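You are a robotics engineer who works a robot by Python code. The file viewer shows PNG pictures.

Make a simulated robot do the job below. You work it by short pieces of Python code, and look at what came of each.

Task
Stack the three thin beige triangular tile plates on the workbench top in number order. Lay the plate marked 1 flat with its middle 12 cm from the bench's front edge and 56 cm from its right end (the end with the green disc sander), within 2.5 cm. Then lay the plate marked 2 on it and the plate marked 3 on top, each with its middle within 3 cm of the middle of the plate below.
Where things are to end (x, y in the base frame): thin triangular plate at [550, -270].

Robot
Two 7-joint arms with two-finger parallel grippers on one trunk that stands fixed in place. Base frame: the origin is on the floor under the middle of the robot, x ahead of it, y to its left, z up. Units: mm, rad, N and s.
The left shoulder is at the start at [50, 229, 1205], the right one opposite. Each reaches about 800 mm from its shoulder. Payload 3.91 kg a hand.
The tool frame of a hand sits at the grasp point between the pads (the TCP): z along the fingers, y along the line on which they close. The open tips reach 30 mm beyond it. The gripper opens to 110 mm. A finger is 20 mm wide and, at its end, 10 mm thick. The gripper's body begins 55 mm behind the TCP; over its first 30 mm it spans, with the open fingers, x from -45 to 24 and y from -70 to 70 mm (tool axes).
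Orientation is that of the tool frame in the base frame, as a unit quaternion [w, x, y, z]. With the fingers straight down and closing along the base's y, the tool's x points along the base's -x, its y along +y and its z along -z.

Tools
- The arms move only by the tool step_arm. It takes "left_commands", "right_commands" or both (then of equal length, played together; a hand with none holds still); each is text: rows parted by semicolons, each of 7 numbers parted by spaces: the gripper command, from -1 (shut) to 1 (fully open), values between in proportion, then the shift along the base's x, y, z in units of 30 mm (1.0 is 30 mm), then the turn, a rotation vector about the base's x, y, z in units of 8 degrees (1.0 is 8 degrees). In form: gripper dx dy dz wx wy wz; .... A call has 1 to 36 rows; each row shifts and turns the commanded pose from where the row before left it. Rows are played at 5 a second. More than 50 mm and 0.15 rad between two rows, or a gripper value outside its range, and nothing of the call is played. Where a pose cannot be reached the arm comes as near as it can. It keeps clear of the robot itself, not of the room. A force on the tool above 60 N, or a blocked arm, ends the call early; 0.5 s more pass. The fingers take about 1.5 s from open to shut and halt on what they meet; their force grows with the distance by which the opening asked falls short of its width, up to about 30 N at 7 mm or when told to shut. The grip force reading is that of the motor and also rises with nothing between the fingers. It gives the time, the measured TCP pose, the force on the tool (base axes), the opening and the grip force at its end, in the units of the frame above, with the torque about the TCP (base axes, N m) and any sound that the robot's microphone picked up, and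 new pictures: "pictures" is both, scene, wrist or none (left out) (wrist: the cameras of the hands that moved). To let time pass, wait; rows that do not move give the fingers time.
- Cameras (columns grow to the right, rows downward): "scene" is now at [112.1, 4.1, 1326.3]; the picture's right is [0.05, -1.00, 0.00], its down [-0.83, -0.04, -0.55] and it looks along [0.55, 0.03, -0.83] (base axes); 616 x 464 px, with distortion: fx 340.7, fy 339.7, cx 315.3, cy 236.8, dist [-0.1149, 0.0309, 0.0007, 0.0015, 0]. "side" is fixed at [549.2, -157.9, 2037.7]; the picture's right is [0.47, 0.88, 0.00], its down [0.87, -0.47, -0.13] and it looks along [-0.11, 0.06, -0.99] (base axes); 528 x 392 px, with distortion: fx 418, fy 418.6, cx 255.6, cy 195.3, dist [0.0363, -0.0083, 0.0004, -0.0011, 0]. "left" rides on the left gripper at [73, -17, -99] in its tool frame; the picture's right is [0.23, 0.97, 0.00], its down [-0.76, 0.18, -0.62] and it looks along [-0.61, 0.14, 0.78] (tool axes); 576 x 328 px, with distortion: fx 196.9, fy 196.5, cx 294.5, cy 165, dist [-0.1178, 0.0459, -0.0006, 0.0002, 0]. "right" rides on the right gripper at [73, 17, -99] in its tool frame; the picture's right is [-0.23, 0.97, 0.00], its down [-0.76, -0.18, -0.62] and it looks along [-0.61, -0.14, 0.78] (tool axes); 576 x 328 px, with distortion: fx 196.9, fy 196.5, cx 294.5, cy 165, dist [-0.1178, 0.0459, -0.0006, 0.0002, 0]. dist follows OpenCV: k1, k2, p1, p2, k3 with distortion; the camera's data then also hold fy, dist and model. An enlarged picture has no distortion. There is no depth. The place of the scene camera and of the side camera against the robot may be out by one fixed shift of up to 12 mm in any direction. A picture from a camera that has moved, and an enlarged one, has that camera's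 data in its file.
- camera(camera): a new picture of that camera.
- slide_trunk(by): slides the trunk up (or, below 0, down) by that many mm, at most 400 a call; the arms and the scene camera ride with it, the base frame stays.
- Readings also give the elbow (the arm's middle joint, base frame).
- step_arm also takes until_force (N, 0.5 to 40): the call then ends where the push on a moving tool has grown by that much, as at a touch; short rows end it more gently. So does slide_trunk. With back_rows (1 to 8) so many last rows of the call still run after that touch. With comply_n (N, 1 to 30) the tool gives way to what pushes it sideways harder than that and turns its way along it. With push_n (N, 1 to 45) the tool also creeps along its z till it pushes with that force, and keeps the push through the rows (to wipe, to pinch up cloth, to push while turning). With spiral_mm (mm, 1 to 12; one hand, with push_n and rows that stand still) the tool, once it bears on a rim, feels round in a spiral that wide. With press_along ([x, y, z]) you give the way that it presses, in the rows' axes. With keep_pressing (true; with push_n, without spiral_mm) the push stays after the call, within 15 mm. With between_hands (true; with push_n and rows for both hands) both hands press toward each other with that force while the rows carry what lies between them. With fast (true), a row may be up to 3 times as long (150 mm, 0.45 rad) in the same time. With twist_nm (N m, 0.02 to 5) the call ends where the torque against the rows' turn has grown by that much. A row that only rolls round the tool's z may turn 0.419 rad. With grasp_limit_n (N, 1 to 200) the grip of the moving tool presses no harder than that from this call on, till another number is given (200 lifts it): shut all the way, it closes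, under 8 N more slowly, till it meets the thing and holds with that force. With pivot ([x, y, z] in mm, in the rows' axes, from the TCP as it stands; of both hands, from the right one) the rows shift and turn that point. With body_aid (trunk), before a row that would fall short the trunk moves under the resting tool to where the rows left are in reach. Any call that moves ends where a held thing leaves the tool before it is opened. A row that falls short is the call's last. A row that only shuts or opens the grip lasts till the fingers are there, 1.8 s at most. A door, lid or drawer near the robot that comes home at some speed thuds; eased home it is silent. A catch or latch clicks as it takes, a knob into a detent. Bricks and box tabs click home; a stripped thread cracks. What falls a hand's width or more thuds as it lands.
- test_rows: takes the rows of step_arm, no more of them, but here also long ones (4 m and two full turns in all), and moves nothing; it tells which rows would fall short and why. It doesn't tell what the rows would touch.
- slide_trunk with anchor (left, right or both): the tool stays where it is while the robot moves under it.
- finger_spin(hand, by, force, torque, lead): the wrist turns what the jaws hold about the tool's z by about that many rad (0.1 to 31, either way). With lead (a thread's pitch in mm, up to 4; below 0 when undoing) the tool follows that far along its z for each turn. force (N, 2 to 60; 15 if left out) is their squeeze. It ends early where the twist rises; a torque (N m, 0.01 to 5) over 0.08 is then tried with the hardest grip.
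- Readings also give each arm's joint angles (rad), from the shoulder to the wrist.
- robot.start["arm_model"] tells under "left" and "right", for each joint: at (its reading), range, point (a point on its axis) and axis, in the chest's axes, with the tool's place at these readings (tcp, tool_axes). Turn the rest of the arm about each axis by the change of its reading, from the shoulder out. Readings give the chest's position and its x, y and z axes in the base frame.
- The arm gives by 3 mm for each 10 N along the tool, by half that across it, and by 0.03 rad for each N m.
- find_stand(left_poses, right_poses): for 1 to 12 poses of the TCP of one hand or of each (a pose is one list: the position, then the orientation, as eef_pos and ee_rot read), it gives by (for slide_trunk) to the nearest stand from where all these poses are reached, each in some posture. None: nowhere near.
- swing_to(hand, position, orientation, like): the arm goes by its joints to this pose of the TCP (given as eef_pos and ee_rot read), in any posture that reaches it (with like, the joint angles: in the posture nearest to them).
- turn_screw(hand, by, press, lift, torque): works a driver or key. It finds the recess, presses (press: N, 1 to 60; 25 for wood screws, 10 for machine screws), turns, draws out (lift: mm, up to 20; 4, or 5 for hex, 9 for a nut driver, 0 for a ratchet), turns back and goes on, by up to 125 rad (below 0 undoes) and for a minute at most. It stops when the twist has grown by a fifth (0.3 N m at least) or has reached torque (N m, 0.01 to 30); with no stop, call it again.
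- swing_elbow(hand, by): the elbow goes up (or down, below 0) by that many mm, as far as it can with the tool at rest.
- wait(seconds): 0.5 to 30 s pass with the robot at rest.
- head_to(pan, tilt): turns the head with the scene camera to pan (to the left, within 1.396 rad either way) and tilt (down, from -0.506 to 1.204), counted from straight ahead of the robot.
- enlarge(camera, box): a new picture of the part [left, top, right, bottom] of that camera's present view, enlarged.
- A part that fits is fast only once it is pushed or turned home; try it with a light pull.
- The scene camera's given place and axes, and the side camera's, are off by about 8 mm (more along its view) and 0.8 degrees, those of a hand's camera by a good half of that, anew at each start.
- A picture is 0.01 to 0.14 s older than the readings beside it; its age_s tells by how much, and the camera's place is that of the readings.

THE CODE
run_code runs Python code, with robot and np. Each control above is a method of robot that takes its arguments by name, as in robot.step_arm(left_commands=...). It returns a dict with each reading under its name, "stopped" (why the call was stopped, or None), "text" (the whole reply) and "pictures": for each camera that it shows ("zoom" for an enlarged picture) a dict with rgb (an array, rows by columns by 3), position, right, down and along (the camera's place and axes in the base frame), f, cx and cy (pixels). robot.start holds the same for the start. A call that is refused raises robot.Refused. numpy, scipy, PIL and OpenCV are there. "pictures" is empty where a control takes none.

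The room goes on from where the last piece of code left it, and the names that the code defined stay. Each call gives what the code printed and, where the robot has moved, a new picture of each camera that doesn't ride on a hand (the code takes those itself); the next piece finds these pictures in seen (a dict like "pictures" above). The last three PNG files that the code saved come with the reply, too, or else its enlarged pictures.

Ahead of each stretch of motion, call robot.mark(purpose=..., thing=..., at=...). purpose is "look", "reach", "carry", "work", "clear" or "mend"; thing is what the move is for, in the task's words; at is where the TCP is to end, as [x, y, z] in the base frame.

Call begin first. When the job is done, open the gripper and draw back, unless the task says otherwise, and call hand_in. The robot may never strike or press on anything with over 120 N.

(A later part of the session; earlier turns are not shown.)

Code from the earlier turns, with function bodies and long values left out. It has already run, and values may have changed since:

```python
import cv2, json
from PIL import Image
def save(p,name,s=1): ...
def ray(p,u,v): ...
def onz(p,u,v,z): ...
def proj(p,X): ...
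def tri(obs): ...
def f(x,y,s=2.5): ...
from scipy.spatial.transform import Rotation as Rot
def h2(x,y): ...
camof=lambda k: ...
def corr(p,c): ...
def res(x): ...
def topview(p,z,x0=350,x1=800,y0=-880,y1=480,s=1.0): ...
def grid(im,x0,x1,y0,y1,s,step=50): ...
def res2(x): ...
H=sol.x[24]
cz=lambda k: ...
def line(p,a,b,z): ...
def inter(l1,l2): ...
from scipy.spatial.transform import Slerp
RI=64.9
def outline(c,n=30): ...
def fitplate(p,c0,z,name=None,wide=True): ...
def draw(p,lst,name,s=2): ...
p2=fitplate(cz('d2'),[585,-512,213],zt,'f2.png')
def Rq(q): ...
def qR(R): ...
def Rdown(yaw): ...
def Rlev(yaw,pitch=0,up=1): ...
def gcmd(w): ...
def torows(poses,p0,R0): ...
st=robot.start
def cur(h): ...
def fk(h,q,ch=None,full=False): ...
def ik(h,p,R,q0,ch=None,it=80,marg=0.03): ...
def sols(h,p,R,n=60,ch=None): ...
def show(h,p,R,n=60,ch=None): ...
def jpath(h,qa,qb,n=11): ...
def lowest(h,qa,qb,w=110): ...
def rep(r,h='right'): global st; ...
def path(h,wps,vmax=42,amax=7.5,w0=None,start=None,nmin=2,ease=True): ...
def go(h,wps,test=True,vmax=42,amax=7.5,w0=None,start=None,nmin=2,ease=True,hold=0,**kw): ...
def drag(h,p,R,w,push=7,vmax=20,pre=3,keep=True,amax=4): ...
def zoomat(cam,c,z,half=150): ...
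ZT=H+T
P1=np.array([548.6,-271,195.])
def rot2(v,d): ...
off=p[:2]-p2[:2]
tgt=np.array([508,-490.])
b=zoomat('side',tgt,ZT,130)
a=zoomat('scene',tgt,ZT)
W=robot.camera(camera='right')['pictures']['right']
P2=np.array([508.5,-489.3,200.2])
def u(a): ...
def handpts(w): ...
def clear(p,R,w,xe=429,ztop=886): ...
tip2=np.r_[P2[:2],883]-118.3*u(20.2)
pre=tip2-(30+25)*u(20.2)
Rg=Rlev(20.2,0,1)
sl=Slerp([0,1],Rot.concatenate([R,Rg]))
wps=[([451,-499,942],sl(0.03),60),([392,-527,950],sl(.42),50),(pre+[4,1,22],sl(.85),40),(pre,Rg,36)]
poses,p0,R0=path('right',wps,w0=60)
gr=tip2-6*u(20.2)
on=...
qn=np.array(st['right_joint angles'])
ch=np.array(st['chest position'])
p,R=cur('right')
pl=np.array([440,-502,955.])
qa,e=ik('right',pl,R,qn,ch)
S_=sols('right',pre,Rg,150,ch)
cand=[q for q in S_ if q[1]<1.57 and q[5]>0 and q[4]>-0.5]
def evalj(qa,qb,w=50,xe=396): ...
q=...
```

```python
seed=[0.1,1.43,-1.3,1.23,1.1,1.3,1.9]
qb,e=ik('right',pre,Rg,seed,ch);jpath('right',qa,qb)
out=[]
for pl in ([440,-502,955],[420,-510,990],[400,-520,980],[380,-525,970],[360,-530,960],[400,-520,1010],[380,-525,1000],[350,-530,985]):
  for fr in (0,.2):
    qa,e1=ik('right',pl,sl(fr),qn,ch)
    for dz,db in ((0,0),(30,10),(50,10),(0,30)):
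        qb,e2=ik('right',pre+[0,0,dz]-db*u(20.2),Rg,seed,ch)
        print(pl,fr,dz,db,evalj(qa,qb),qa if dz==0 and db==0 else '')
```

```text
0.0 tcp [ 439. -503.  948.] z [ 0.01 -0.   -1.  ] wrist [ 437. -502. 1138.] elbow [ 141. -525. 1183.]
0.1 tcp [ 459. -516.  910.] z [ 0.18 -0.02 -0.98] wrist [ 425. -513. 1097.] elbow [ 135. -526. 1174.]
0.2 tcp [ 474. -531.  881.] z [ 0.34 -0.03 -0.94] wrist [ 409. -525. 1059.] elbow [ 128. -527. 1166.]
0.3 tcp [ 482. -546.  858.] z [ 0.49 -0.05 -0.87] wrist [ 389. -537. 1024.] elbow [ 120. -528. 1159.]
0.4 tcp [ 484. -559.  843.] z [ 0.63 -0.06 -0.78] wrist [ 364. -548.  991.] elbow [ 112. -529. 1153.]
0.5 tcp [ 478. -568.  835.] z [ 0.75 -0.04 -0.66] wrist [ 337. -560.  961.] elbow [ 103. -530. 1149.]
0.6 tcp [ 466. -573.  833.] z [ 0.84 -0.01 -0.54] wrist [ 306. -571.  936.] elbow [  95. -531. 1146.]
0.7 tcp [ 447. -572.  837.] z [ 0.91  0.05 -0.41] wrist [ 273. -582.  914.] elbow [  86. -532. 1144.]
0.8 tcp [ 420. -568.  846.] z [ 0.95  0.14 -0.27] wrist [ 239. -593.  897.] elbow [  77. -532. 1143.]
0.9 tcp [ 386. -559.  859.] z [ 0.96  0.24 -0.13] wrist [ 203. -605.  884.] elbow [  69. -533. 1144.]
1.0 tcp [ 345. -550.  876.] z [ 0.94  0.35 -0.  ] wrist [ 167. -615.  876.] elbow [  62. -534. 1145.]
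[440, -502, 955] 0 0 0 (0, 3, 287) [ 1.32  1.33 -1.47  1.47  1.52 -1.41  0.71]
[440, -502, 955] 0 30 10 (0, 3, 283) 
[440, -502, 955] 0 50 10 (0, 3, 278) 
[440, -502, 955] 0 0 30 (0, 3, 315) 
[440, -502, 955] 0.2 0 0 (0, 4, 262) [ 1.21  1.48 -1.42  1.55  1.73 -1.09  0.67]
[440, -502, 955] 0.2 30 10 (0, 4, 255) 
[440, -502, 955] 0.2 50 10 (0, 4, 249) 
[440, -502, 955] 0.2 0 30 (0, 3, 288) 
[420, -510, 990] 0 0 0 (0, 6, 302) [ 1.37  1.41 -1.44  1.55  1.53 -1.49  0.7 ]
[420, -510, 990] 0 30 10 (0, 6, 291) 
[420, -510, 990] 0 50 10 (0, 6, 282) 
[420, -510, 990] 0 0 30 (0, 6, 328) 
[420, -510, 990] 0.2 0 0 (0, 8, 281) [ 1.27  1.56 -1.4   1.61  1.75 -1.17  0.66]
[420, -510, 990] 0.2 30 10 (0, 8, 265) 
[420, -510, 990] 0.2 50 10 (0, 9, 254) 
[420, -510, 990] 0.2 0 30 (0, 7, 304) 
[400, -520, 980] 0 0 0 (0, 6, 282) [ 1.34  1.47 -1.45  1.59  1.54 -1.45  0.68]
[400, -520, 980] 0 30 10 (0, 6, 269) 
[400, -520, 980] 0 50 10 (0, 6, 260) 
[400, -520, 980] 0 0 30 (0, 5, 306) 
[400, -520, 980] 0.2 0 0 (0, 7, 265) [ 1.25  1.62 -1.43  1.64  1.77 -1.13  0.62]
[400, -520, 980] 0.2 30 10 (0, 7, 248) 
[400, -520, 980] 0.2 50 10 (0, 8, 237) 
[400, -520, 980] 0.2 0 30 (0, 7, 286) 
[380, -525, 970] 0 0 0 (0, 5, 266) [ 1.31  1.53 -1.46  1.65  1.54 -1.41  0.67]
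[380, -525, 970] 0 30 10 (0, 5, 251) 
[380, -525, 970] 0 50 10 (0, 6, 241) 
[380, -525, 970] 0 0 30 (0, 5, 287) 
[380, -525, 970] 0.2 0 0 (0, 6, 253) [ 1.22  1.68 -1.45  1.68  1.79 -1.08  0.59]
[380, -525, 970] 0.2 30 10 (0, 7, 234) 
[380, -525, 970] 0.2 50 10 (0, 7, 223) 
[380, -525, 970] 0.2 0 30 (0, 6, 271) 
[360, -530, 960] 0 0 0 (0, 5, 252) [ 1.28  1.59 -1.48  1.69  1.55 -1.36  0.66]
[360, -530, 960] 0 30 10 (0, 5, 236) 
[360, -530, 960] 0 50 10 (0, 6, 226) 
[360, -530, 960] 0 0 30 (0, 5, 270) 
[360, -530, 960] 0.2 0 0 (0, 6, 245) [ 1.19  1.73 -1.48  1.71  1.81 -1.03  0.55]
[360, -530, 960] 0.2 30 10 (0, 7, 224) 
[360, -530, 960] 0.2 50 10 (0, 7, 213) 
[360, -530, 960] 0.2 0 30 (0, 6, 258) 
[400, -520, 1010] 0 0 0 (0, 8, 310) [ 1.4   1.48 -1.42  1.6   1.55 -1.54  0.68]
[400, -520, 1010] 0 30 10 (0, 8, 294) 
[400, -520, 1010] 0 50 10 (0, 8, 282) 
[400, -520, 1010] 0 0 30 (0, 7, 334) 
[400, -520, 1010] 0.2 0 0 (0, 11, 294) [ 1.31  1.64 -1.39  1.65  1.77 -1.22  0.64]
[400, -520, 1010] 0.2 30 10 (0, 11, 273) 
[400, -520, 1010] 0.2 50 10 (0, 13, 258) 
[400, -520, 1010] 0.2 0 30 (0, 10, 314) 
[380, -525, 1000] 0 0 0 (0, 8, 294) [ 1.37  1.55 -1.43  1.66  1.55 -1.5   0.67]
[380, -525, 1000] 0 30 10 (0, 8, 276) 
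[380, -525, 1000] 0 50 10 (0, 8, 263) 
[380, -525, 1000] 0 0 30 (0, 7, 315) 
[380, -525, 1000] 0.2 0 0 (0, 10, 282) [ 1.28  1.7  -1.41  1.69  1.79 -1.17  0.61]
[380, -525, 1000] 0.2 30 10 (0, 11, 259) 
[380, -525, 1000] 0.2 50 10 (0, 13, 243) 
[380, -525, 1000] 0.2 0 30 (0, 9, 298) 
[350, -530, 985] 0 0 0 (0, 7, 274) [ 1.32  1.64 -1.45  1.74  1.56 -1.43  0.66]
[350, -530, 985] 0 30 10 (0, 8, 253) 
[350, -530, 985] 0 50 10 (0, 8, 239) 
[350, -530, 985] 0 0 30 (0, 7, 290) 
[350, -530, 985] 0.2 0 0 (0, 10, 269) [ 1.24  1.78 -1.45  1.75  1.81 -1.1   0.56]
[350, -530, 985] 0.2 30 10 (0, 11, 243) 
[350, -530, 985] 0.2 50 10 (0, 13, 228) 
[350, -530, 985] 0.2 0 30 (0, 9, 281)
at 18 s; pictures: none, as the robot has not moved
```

```python
def posik(h,p,q,free,ch):
    q=np.array(q,float)
    for _ in range(60):
        P,RR,pts,ax=fk(h,q,ch,True);e=p-P
        if np.linalg.norm(e)<.01:break
        J=np.cross(ax,P-pts).T[:,free];q[free]+=J.T@np.linalg.solve(J@J.T+400*np.eye(3),e)
    return q
base,p0,R0=path('right',wps,w0=60,vmax=36,amax=6)
def variant(yawdip,frac=.5):
    # pitch up with a yaw offset that peaks mid-way
    n=len(base);out=[]
    for (a_,b_,c_) in base:
        s=(b_*R0.inv()).magnitude()/(Rg*R0.inv()).magnitude()
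        k=np.sin(np.pi*s**(np.log(.5)/np.log(frac)))
        out.append((a_,Rot.from_euler('z',-yawdip*k,degrees=True)*b_,c_))
    return out
for yd in (10,20,30,40,50):
    v=variant(yd)
    q=qn.copy();mn=[]
    for a_,b_,c_ in v:
        q,e=ik('right',a_,b_,q,ch);mn.append(round(q[5],2))
    print(yd,len(v),min(round(clear(a_,b_,c_,xe=396)) for a_,b_,c_ in v),q,mn)
    print('   ',robot.test_rows(right_commands=torows(v+on,p0,R0))['text'][:230])
```

```text
10 18 10 [ 2.71  2.52 -2.54  1.23  2.5  -1.09 -0.33] [np.float64(-1.33), np.float64(-1.29), np.float64(-1.18), np.float64(-1.06), np.float64(-0.93), np.float64(-0.79), np.float64(-0.66), np.float64(-0.54), np.float64(-0.45), np.float64(-0.4), np.float64(-0.42), np.float64(-0.48), np.float64(-0.56), np.float64(-0.7), np.float64(-0.85), np.float64(-0.96), np.float64(-1.04), np.float64(-1.09)]
    right hand would fall short: row 19, 21, 22, 23, 24, 25, 26, 27 (row 19: joint 2, 3 at its end (1 is at the shoulder); short by 5.0 mm and 0.0 rad; another posture of the arm reaches the last pose; with body_aid the robot looks fo
20 18 11 [ 2.71  2.52 -2.54  1.23  2.5  -1.09 -0.33] [np.float64(-1.33), np.float64(-1.29), np.float64(-1.17), np.float64(-1.04), np.float64(-0.9), np.float64(-0.75), np.float64(-0.6), np.float64(-0.44), np.float64(-0.3), np.float64(-0.22), np.float64(-0.23), np.float64(-0.3), np.float64(-0.41), np.float64(-0.57), np.float64(-0.74), np.float64(-0.89), np.float64(-1.02), np.float64(-1.09)]
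    right hand would fall short: row 19, 21, 22, 23, 24, 25, 26, 27 (row 19: joint 2, 3 at its end (1 is at the shoulder); short by 5.0 mm and 0.0 rad; another posture of the arm reaches the last pose; with body_aid the robot looks fo
30 18 13 [ 1.11  1.37 -2.54  1.23  1.35  1.47  1.85] [np.float64(-1.33), np.float64(-1.28), np.float64(-1.16), np.float64(-1.03), np.float64(-0.88), np.float64(-0.73), np.float64(-0.57), np.float64(-0.41), np.float64(-0.24), np.float64(-0.12), np.float64(-0.03), np.float64(0.1), np.float64(0.28), np.float64(0.5), np.float64(0.84), np.float64(1.14), np.float64(1.36), np.float64(1.47)]
    every row is in reach
40 18 13 [ 2.71  2.52 -2.54  1.23 -0.64  1.09  2.81] [np.float64(-1.33), np.float64(-1.28), np.float64(-1.16), np.float64(-1.02), np.float64(-0.88), np.float64(-0.73), np.float64(-0.59), np.float64(-0.47), np.float64(-0.36), np.float64(-0.3), np.float64(-0.24), np.float64(-0.13), np.float64(0.03), np.float64(0.25), np.float64(0.52), np.float64(0.77), np.float64(0.98), np.float64(1.09)]
    every row is in reach
50 18 12 [ 2.71  2.52 -2.54  1.23 -0.64  1.09  2.81] [np.float64(-1.33), np.float64(-1.28), np.float64(-1.16), np.float64(-1.02), np.float64(-0.88), np.float64(-0.76), np.float64(-0.66), np.float64(-0.59), np.float64(-0.54), np.float64(-0.5), np.float64(-0.46), np.float64(-0.34), np.float64(-0.15), np.float64(0.11), np.float64(0.43), np.float64(0.72), np.float64(0.96), np.float64(1.09)]
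    right hand would fall short: row 19, 21, 22, 23, 24, 25, 26, 27 (row 19: joint 2, 3 at its end (1 is at the shoulder); short by 5.0 mm and 0.0 rad; another posture of the arm reaches the last pose; with body_aid the robot looks fo
at 18 s; pictures: scene, side
```

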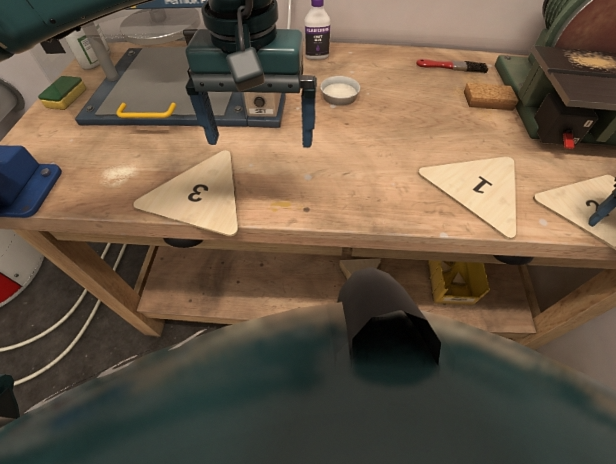

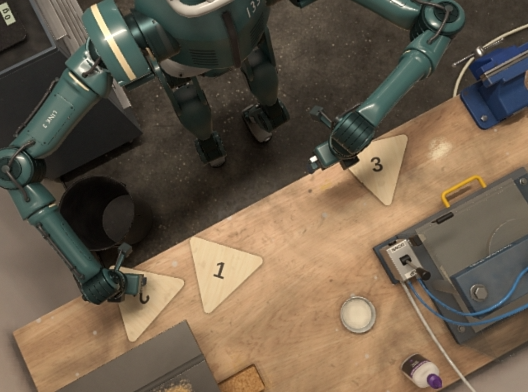

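```python
wps=[([450,-499,946],sl(0.03),60),([385,-527,955],sl(.42),50),(pre+[-2,0,26],sl(.85),42),(pre+[0,0,2],Rg,40)]
base,p0,R0=path('right',wps,w0=60,vmax=36,amax=6)
def variant(yawdip,frac=.5):
    out=[]
    for (a_,b_,c_) in base:
        s=min(1,(b_*R0.inv()).magnitude()/(Rg*R0.inv()).magnitude())
        k=np.sin(np.pi*s**(np.log(.5)/np.log(frac)))
        z0=b_.apply([0,0,1]);z1=Rot.from_euler('z',-yawdip*k,degrees=True).apply(z0)
        ax=np.cross(z0,z1);n=np.linalg.norm(ax)
        out.append((a_,(Rot.from_rotvec(ax/n*np.arcsin(n)) if n>1e-9 else Rot.identity())*b_,c_))
    return out
def maxstep(v,R0):
    Rs=[R0]+[x[1] for x in v];return max((Rs[i+1]*Rs[i].inv()).magnitude() for i in range(len(v)))
for yd in (22,26,29,32,35,38,42,46):
    v=variant(yd)
    print(yd,len(v),min(round(clear(a_,b_,c_,xe=396)) for a_,b_,c_ in v),round(maxstep(v,R0),3),robot.test_rows(right_commands=torows(v+on,p0,R0))['text'][:130])
```

```text
22 18 14 0.115 right hand would fall short: row 19, 21, 22, 23, 24, 25, 26, 27 (row 19: joint 2, 3 at its end (1 is at the shoulder); short by 6.
26 18 14 0.12 right hand would fall short: row 19, 21, 22, 23, 24, 25, 26, 27 (row 19: joint 2, 3 at its end (1 is at the shoulder); short by 6.
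29 18 14 0.124 every row is in reach
32 18 14 0.13 every row is in reach
35 18 14 0.136 every row is in reach
38 18 14 0.143 right hand would fall short: row 19, 21, 22, 23, 24, 25, 26, 27 (row 19: joint 2, 3 at its end (1 is at the shoulder); short by 6.
42 18 14 0.152 right hand would fall short: row 19, 21, 22, 23, 24, 25, 26, 27 (row 19: joint 2, 3 at its end (1 is at the shoulder); short by 5.
46 18 14 0.162 right hand would fall short: row 19, 21, 22, 23, 24, 25, 26, 27 (row 19: joint 2, 3 at its end (1 is at the shoulder); short by 6.
at 18 s; pictures: scene, side
```

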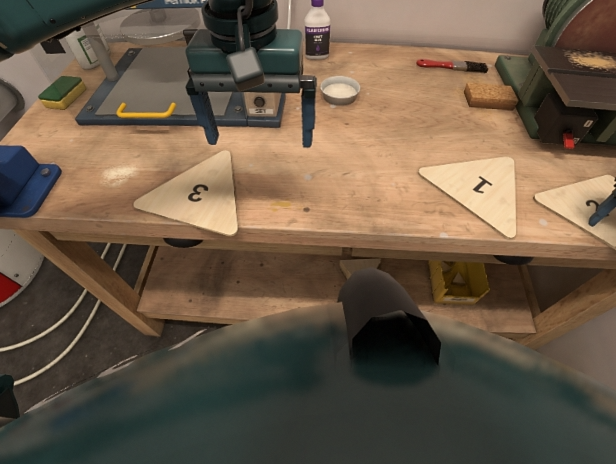

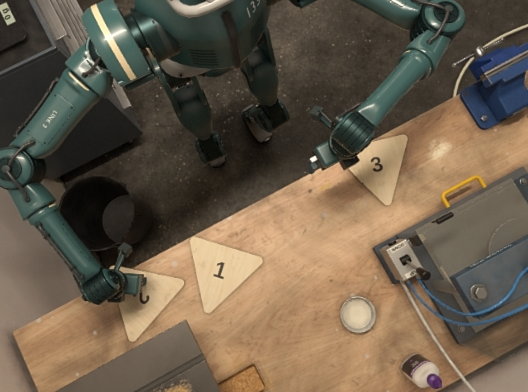

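```python
v=variant(32)
robot.mark(purpose='reach',thing='plate marked 2',at=[float(x) for x in gr])
r=robot.step_arm(right_commands=torows(v,p0,R0),pictures='wrist');rep(r)
W=r['pictures']['right'];save(W,'w.png',2)
print(robot.test_rows(right_commands=torows(on,*cur('right')))['text'])
b=zoomat('side',[470,-510],ZT,150)
print(fitplate(b,P2,ZT,'b.png'))
```

```text
t 21.9 stopped None | pos [343.3, -548.8, 881.4] F [0.2, -0.1, -0.3] Tq [-0.02, -0.01, 0.0] w 40.6 gf 0.0
  y [-0.0045, -0.0089, 1.0] z [0.9359, 0.3521, 0.0073] q [1.091, 1.36, -2.524, 1.22, 1.354, 1.487, 1.855] elbow [111.1, -530.3, 1163.5] chest [1.2, 0.0, 1212.4]
every row is in reach
[ 509.52 -488.43  200.1 ]
at 22 s; pictures: scene, side, w.png, b.png
```

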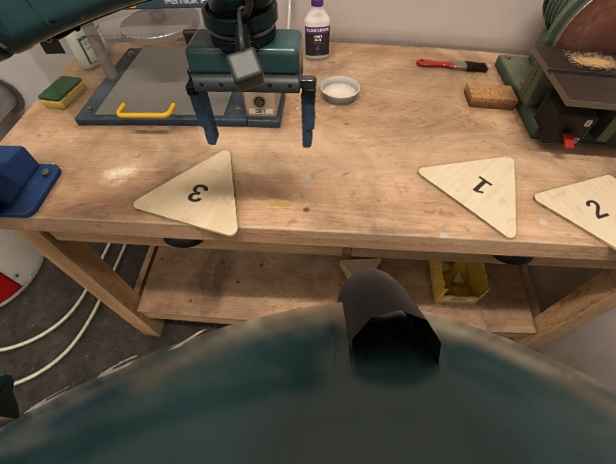

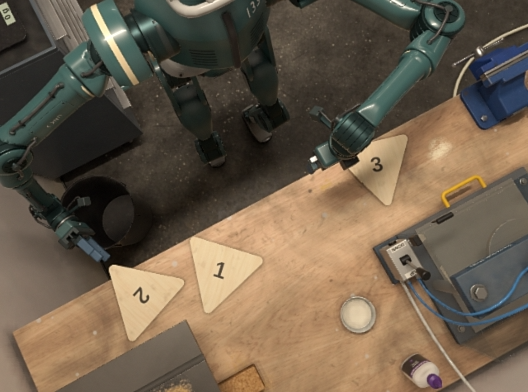

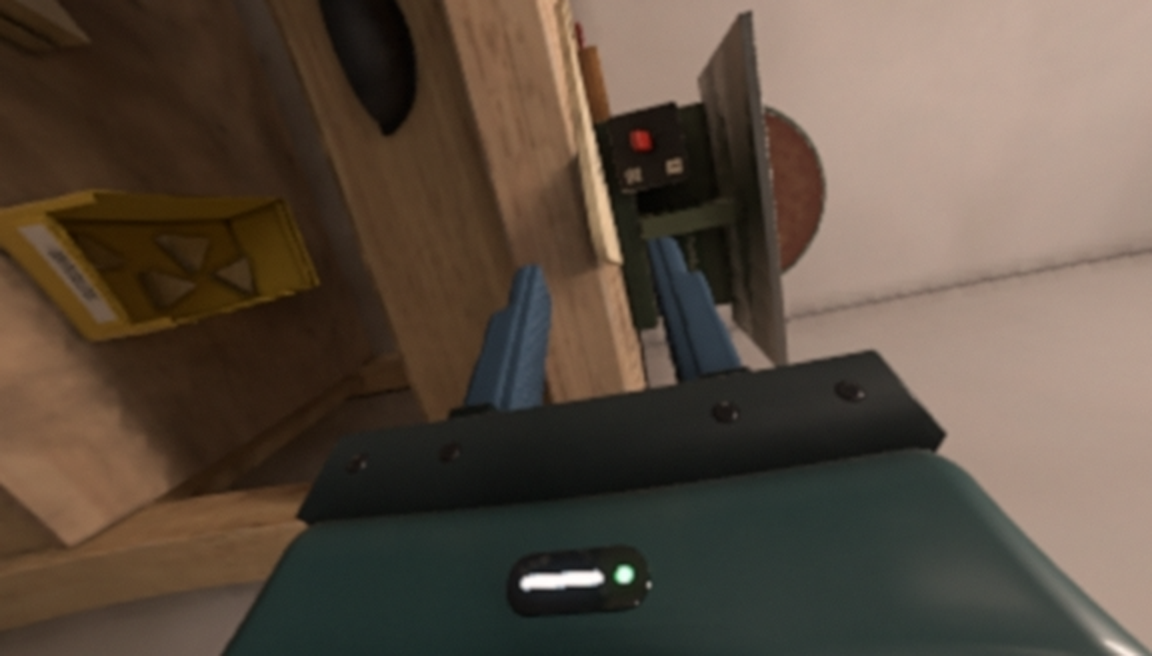

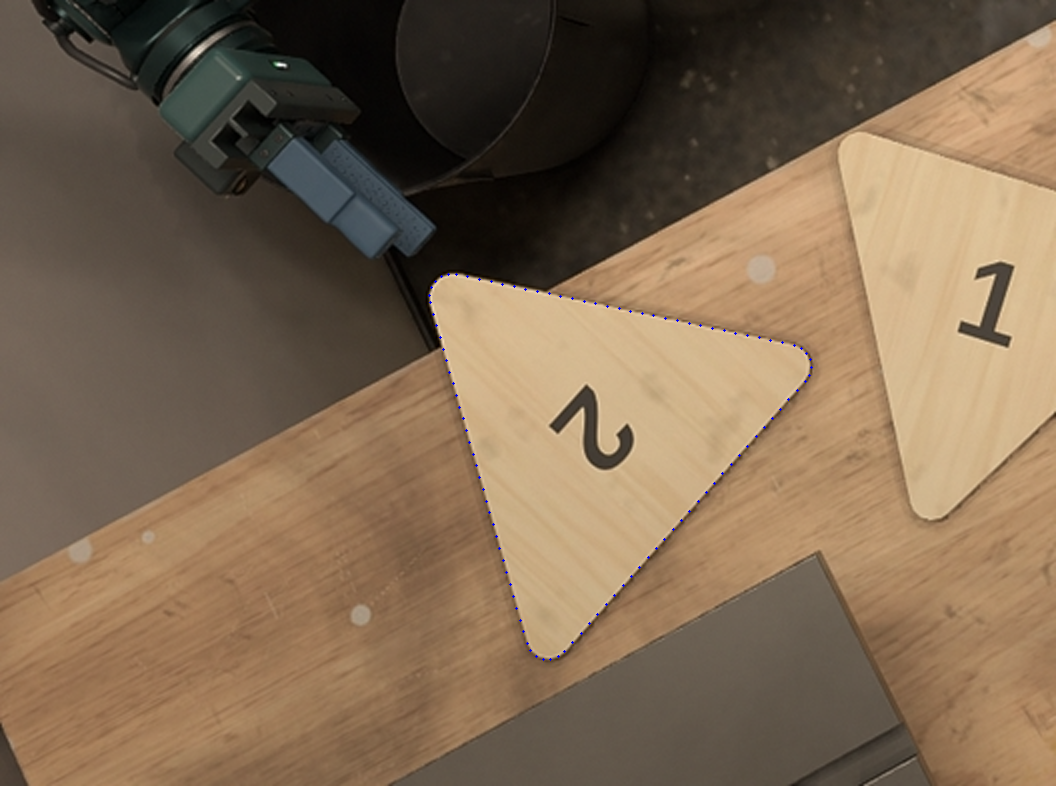

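```python
p,R=cur('right');w=st['right_gripper_width']
wz=robot.enlarge(camera='right',box=[240,80,360,170])['pictures']['zoom']
def overlay(pic,pts,name,s=2):
    im=cv2.resize(np.asarray(pic['rgb']).astype(np.uint8),None,fx=s,fy=s,interpolation=cv2.INTER_CUBIC)
    for X,col in pts:
        for q in proj(pic,np.array(X,float)): cv2.circle(im,tuple(int(round((t+.5)*s-.5)) for t in q),2,col,-1)
    Image.fromarray(im).save(name)
tips=[p+R.apply([x,s*w/2,30]) for x in(-10,10) for s in(-1,1)]
O,_=outline(P2)
overlay(wz,[(tips,(255,0,0)),(np.c_[O,np.full(len(O),886)],(0,0,255)),(np.c_[O,np.full(len(O),880)],(0,255,0))],'wz.png')
b=zoomat('side',[390,-535],ZT,70)
overlay(b,[(np.array(tips)-[0,0,3.2],(255,0,0)),([[431,y,H] for y in range(-600,-460,5)],(0,255,0))],'b.png')
print(np.array(tips))
```

```text
[[ 374.99 -547.41  861.25]
 [ 374.81 -547.78  901.85]
 [ 367.95 -528.7   861.39]
 [ 367.77 -529.06  901.99]]
at 22 s; pictures: wz.png, b.png
```

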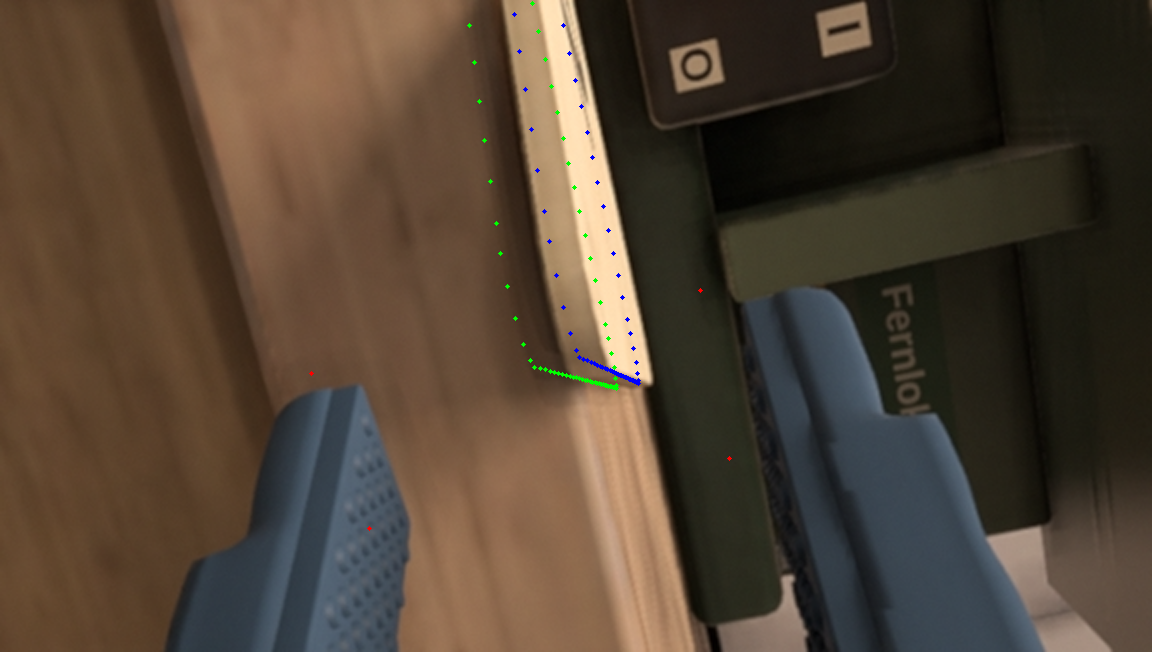

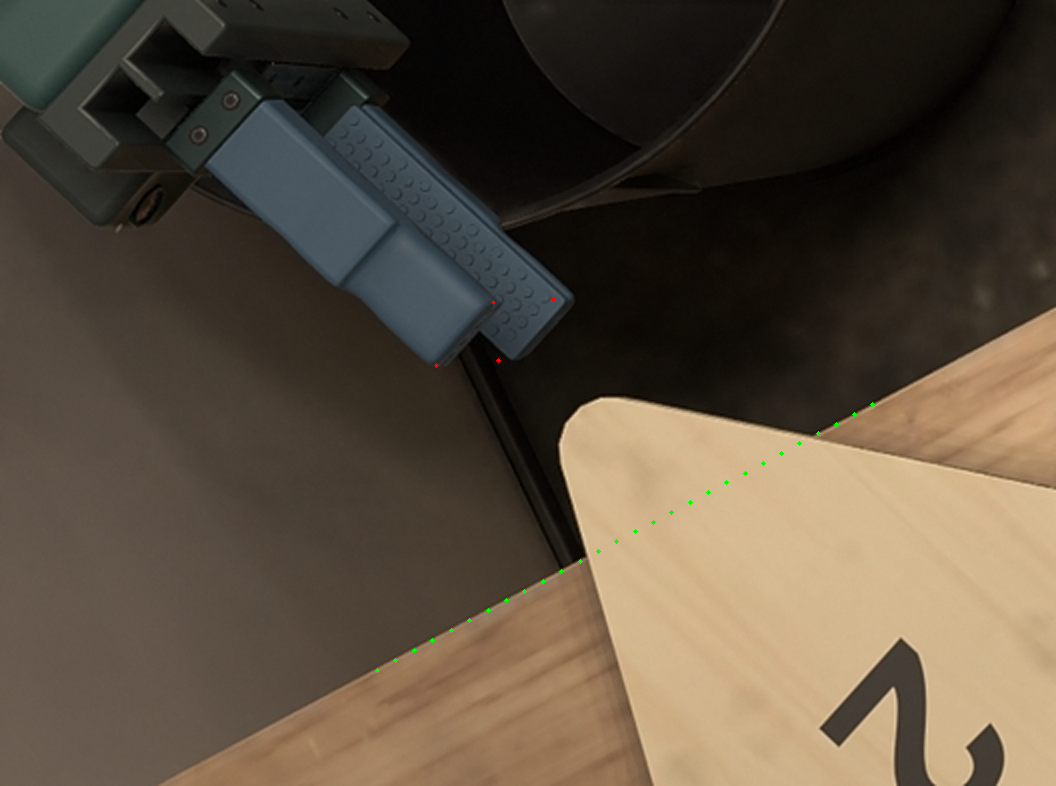

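```python
OFF=np.array([2.5,2.5])   # camera frame minus robot frame
m2=np.array([509.5,-488.4])-OFF
gr=np.r_[m2,883.3]-(118.3+5)*u(20.1);print(gr)
robot.mark(purpose='reach',thing='plate marked 2',at=[float(x) for x in gr])
r=go('right',[(gr,Rlev(20.1),22)],vmax=14,w0=40)
if np.linalg.norm(r['right_force'])<3 and abs(r['right_eef_pos'][2]-883)<2.5:
    r=robot.step_arm(right_commands='-1 0 0 0 0 0 0');rep(r)
wz=robot.enlarge(camera='right',box=[220,60,380,180])['pictures']['zoom'];save(wz,'wz.png',2)
b=zoomat('side',[470,-510],ZT,150)
print(fitplate(b,P2,ZT,'b.png'))
```

```text
[ 391.21 -533.27  883.3 ]
t 23.4 stopped None | pos [392.3, -534.7, 882.0] F [-0.2, -0.8, -0.8] Tq [-0.01, 0.02, 0.0] w 22.4 gf 0.1
  y [0.0082, -0.0006, 1.0] z [0.9387, 0.3448, -0.0075] q [1.093, 1.382, -2.335, 1.271, 1.281, 1.29, 1.859] elbow [109.6, -529.6, 1159.1] chest [-0.2, 0.5, 1203.8]
t 24.2 stopped None | pos [392.3, -534.6, 882.1] F [-0.1, -0.7, -0.9] Tq [0.08, -0.05, -0.02] w 4.8 gf 29.8
  y [0.0074, -0.0017, 1.0] z [0.9384, 0.3456, -0.0064] q [1.093, 1.382, -2.335, 1.271, 1.281, 1.292, 1.861] elbow [109.6, -529.6, 1159.1] chest [-0.1, 0.5, 1203.8]
[ 509.45 -488.38  200.01]
at 24 s; pictures: scene, side, wz.png, b.png
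```

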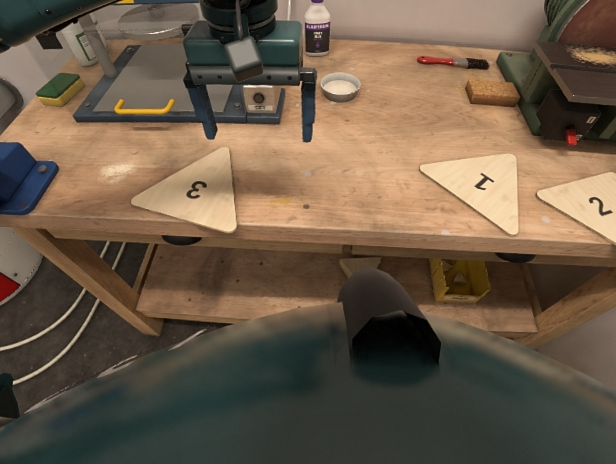

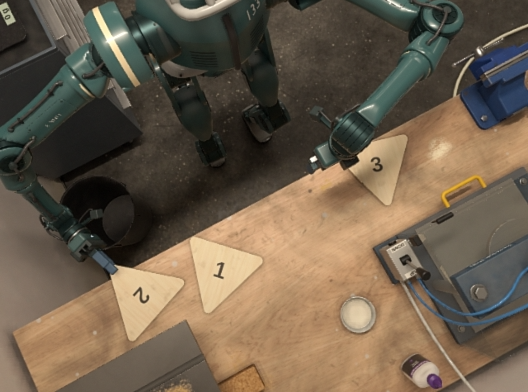

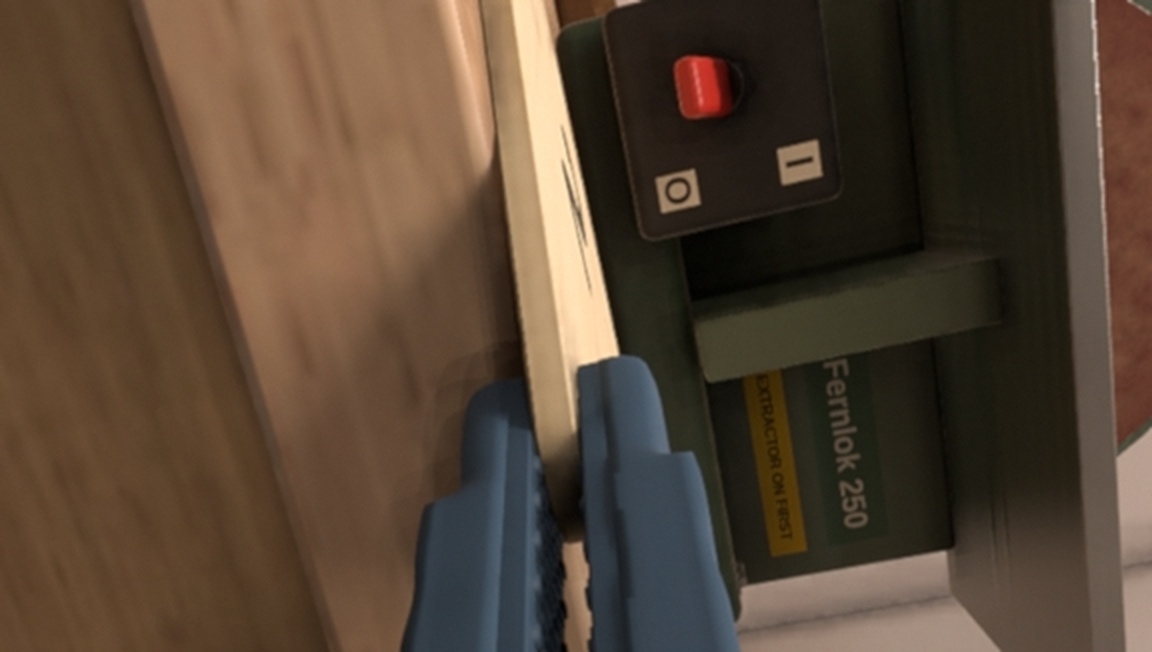

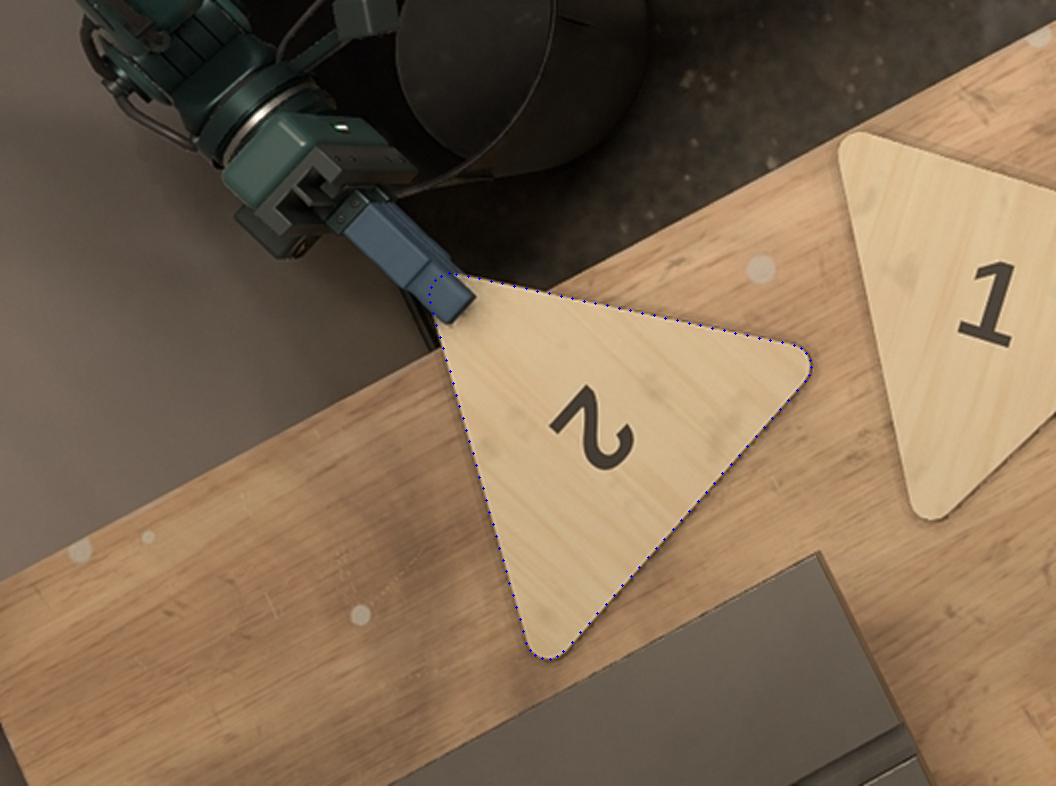

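```python
p,R=cur('right')
M2=R.inv().apply(np.r_[np.array([509.45,-488.4])-OFF,882.5]-p);print('middle in tool',M2)
Z0=885.5
m1=P1[:2]-OFF
def laypose(mid,yaw,pitch,edgez,M):
    Rr=Rlev(yaw,pitch);edge=np.array([M[0],-3,M[2]+RI])
    E=np.r_[mid+RI*u(yaw)[:2],edgez]
    return E-Rr.apply(edge),Rr
ph,Rh=laypose(m1,15.2,6,Z0+18,M2);print(ph)
robot.mark(purpose='carry',thing='plate marked 2',at=[float(x) for x in laypose(m1,15.2,6,Z0,M2)[0]])
r=go('right',[(p+[0,2,32],R,0),([394,-480,932],Rlev(19,1),0),([398,-350,934],Rlev(16,4),0),(ph,Rh,0)],w0=0,vmax=30)
wz=robot.enlarge(camera='right',box=[180,0,420,180])['pictures']['zoom'];save(wz,'wz.png',2)
a=zoomat('scene',[530,-275],ZT,150);save(a,'a.png',2)
b=zoomat('side',[530,-275],ZT,150)
print(fitplate(b,[546,-272,195],ZT+30,'b.png'))
```

```text
middle in tool [  1.39   1.18 122.68]
[ 429.37 -306.66  926.09]
t 26.9 stopped None | pos [428.3, -306.3, 927.3] F [1.0, -0.3, -1.1] Tq [-0.01, 0.09, 0.0] w 4.8 gf 30.2
  y [0.0989, 0.0365, 0.9944] z [0.959, 0.2631, -0.105] q [1.11, 1.349, -2.084, 2.058, 1.901, 0.918, 0.878] elbow [120.8, -528.1, 1156.6] chest [0.9, 0.9, 1204.5]
[ 549.81 -271.44  195.97]
at 27 s; pictures: scene, side, wz.png, a.png, b.png
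```

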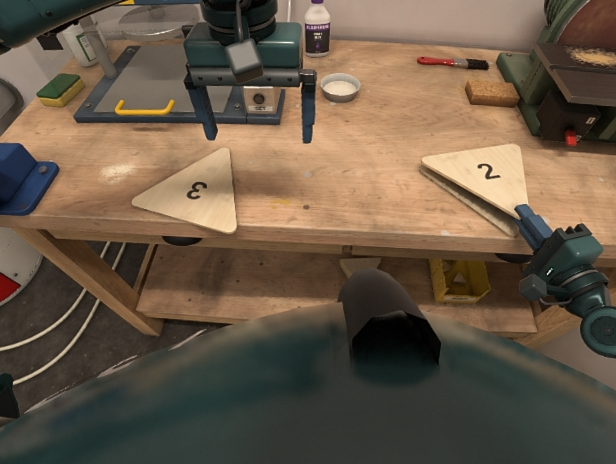

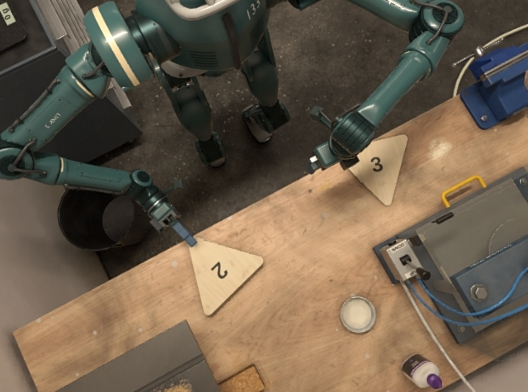

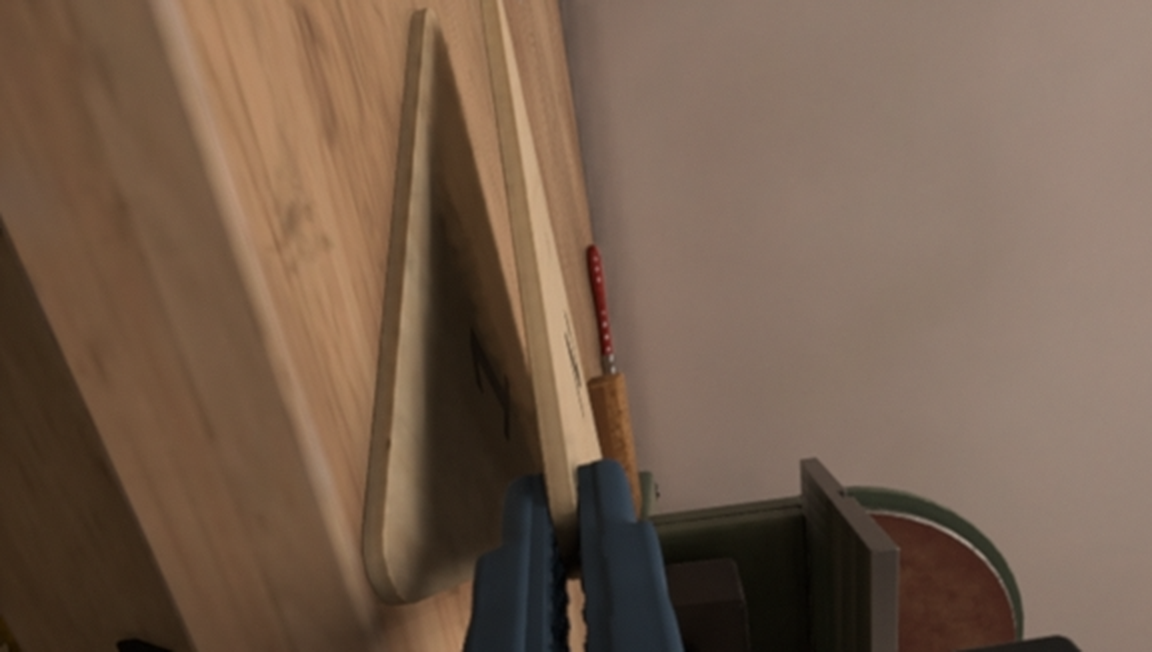

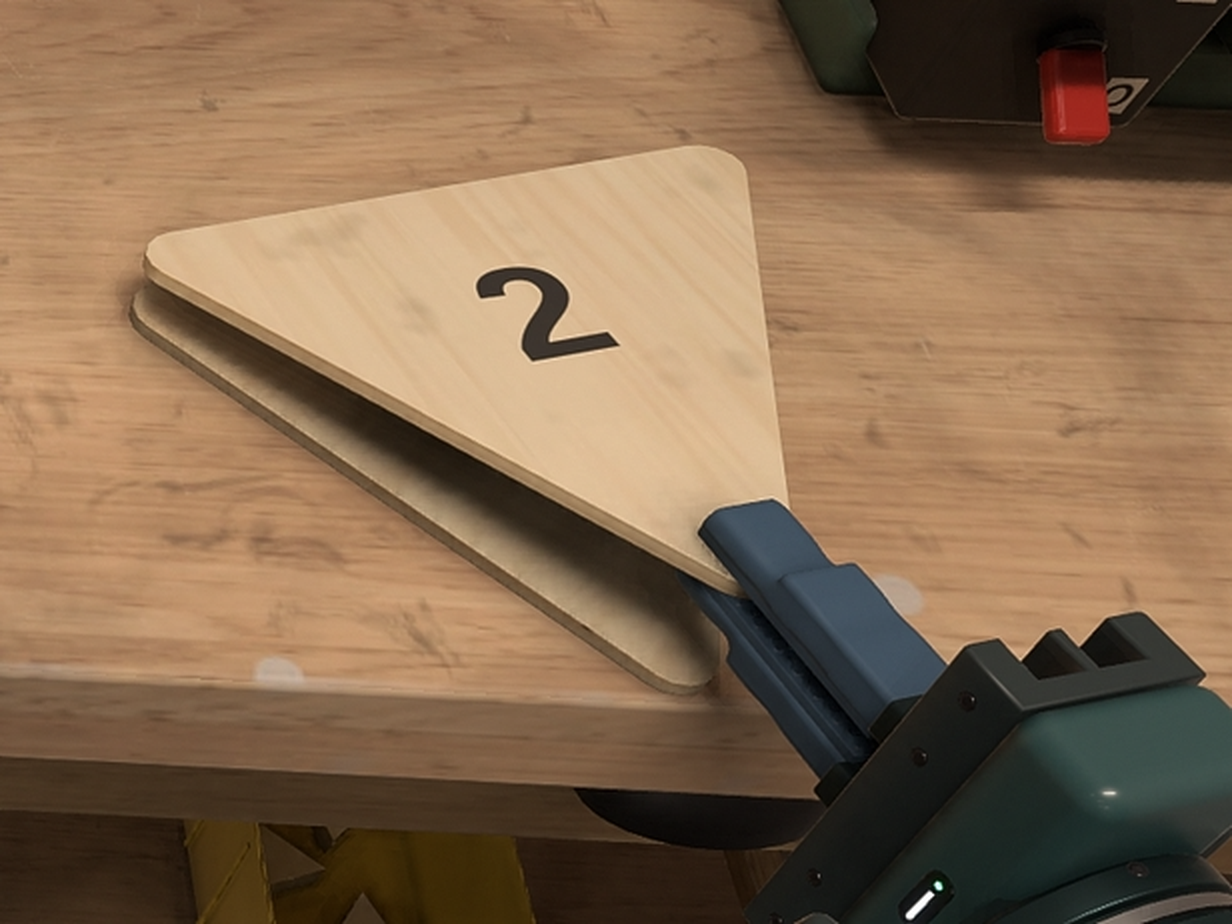

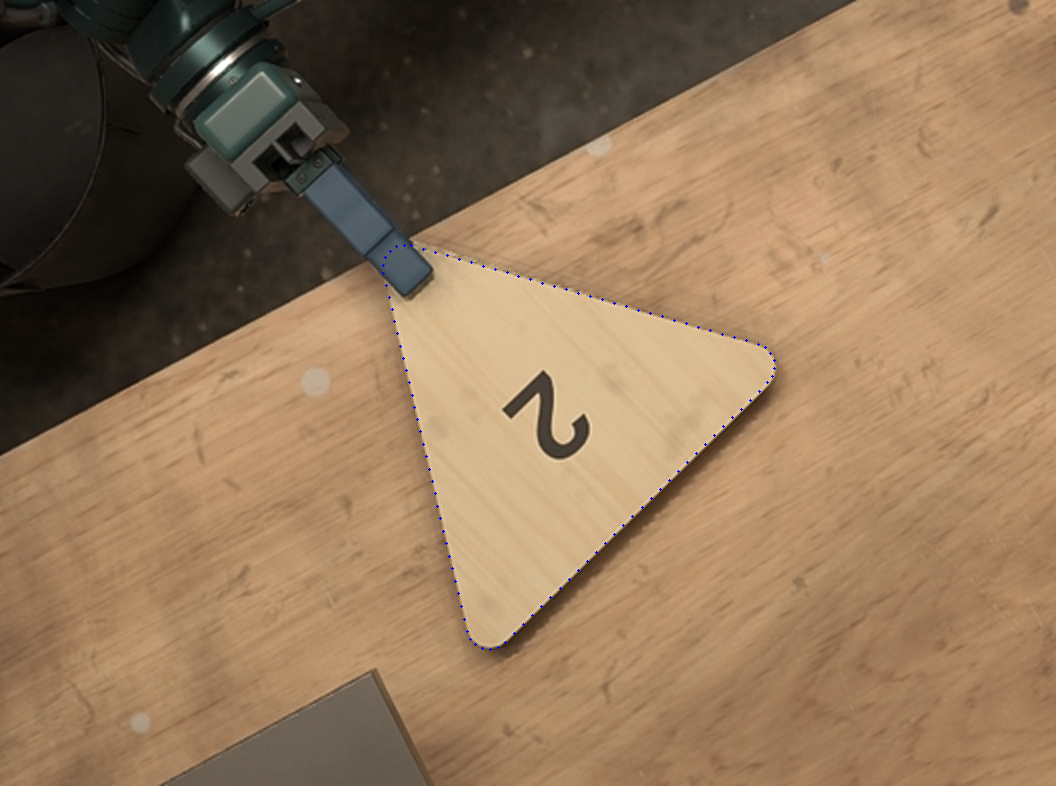

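```python
p,R=cur('right')
print('left corner, seen',tri([(a,*h2(150,242)),(b,*h2(774,358))]),'expected',p+R.apply([M2[0]+102.4,3,M2[2]+59]))
pl,Rl=laypose(m1+1.0*u(15)[:2],15.0,7.5,Z0,M2);print(pl)
r=go('right',[(pl,Rl,0)],w0=0,vmax=7)
wz=robot.enlarge(camera='right',box=[180,0,420,180])['pictures']['zoom'];save(wz,'wz.png',2)
a=zoomat('scene',[530,-275],ZT,150);save(a,'a.png',2)
p,R=cur('right');print('far corners underside',[ (p+R.apply([M2[0]+s*92.5,-3,M2[2]+RI])).round(1) for s in(1,-1)],'pad tip',p+R.apply([0,-2.4,30]))
```

```text
left corner, seen (array([ 577.82, -155.97,  909.28]), [0.1, 0.1]) expected [ 575.28 -158.33  910.27]
[ 430.85 -305.82  912.96]
t 28.1 stopped None | pos [431.5, -304.7, 913.3] F [0.0, 0.0, 0.3] Tq [0.06, -0.06, -0.03] w 4.8 gf 30.3
  y [0.1272, 0.0281, 0.9915] z [0.9603, 0.2467, -0.1302] q [1.091, 1.316, -2.079, 2.032, 1.937, 0.929, 0.874] elbow [132.1, -524.0, 1150.9] chest [0.8, 0.9, 1204.6]
far corners underside [array([ 587.9, -167.5,  886.3]), array([ 633.9, -346.8,  885.5])] pad tip [ 460.   -297.37  907.01]
at 28 s; pictures: scene, side, wz.png, a.png
```

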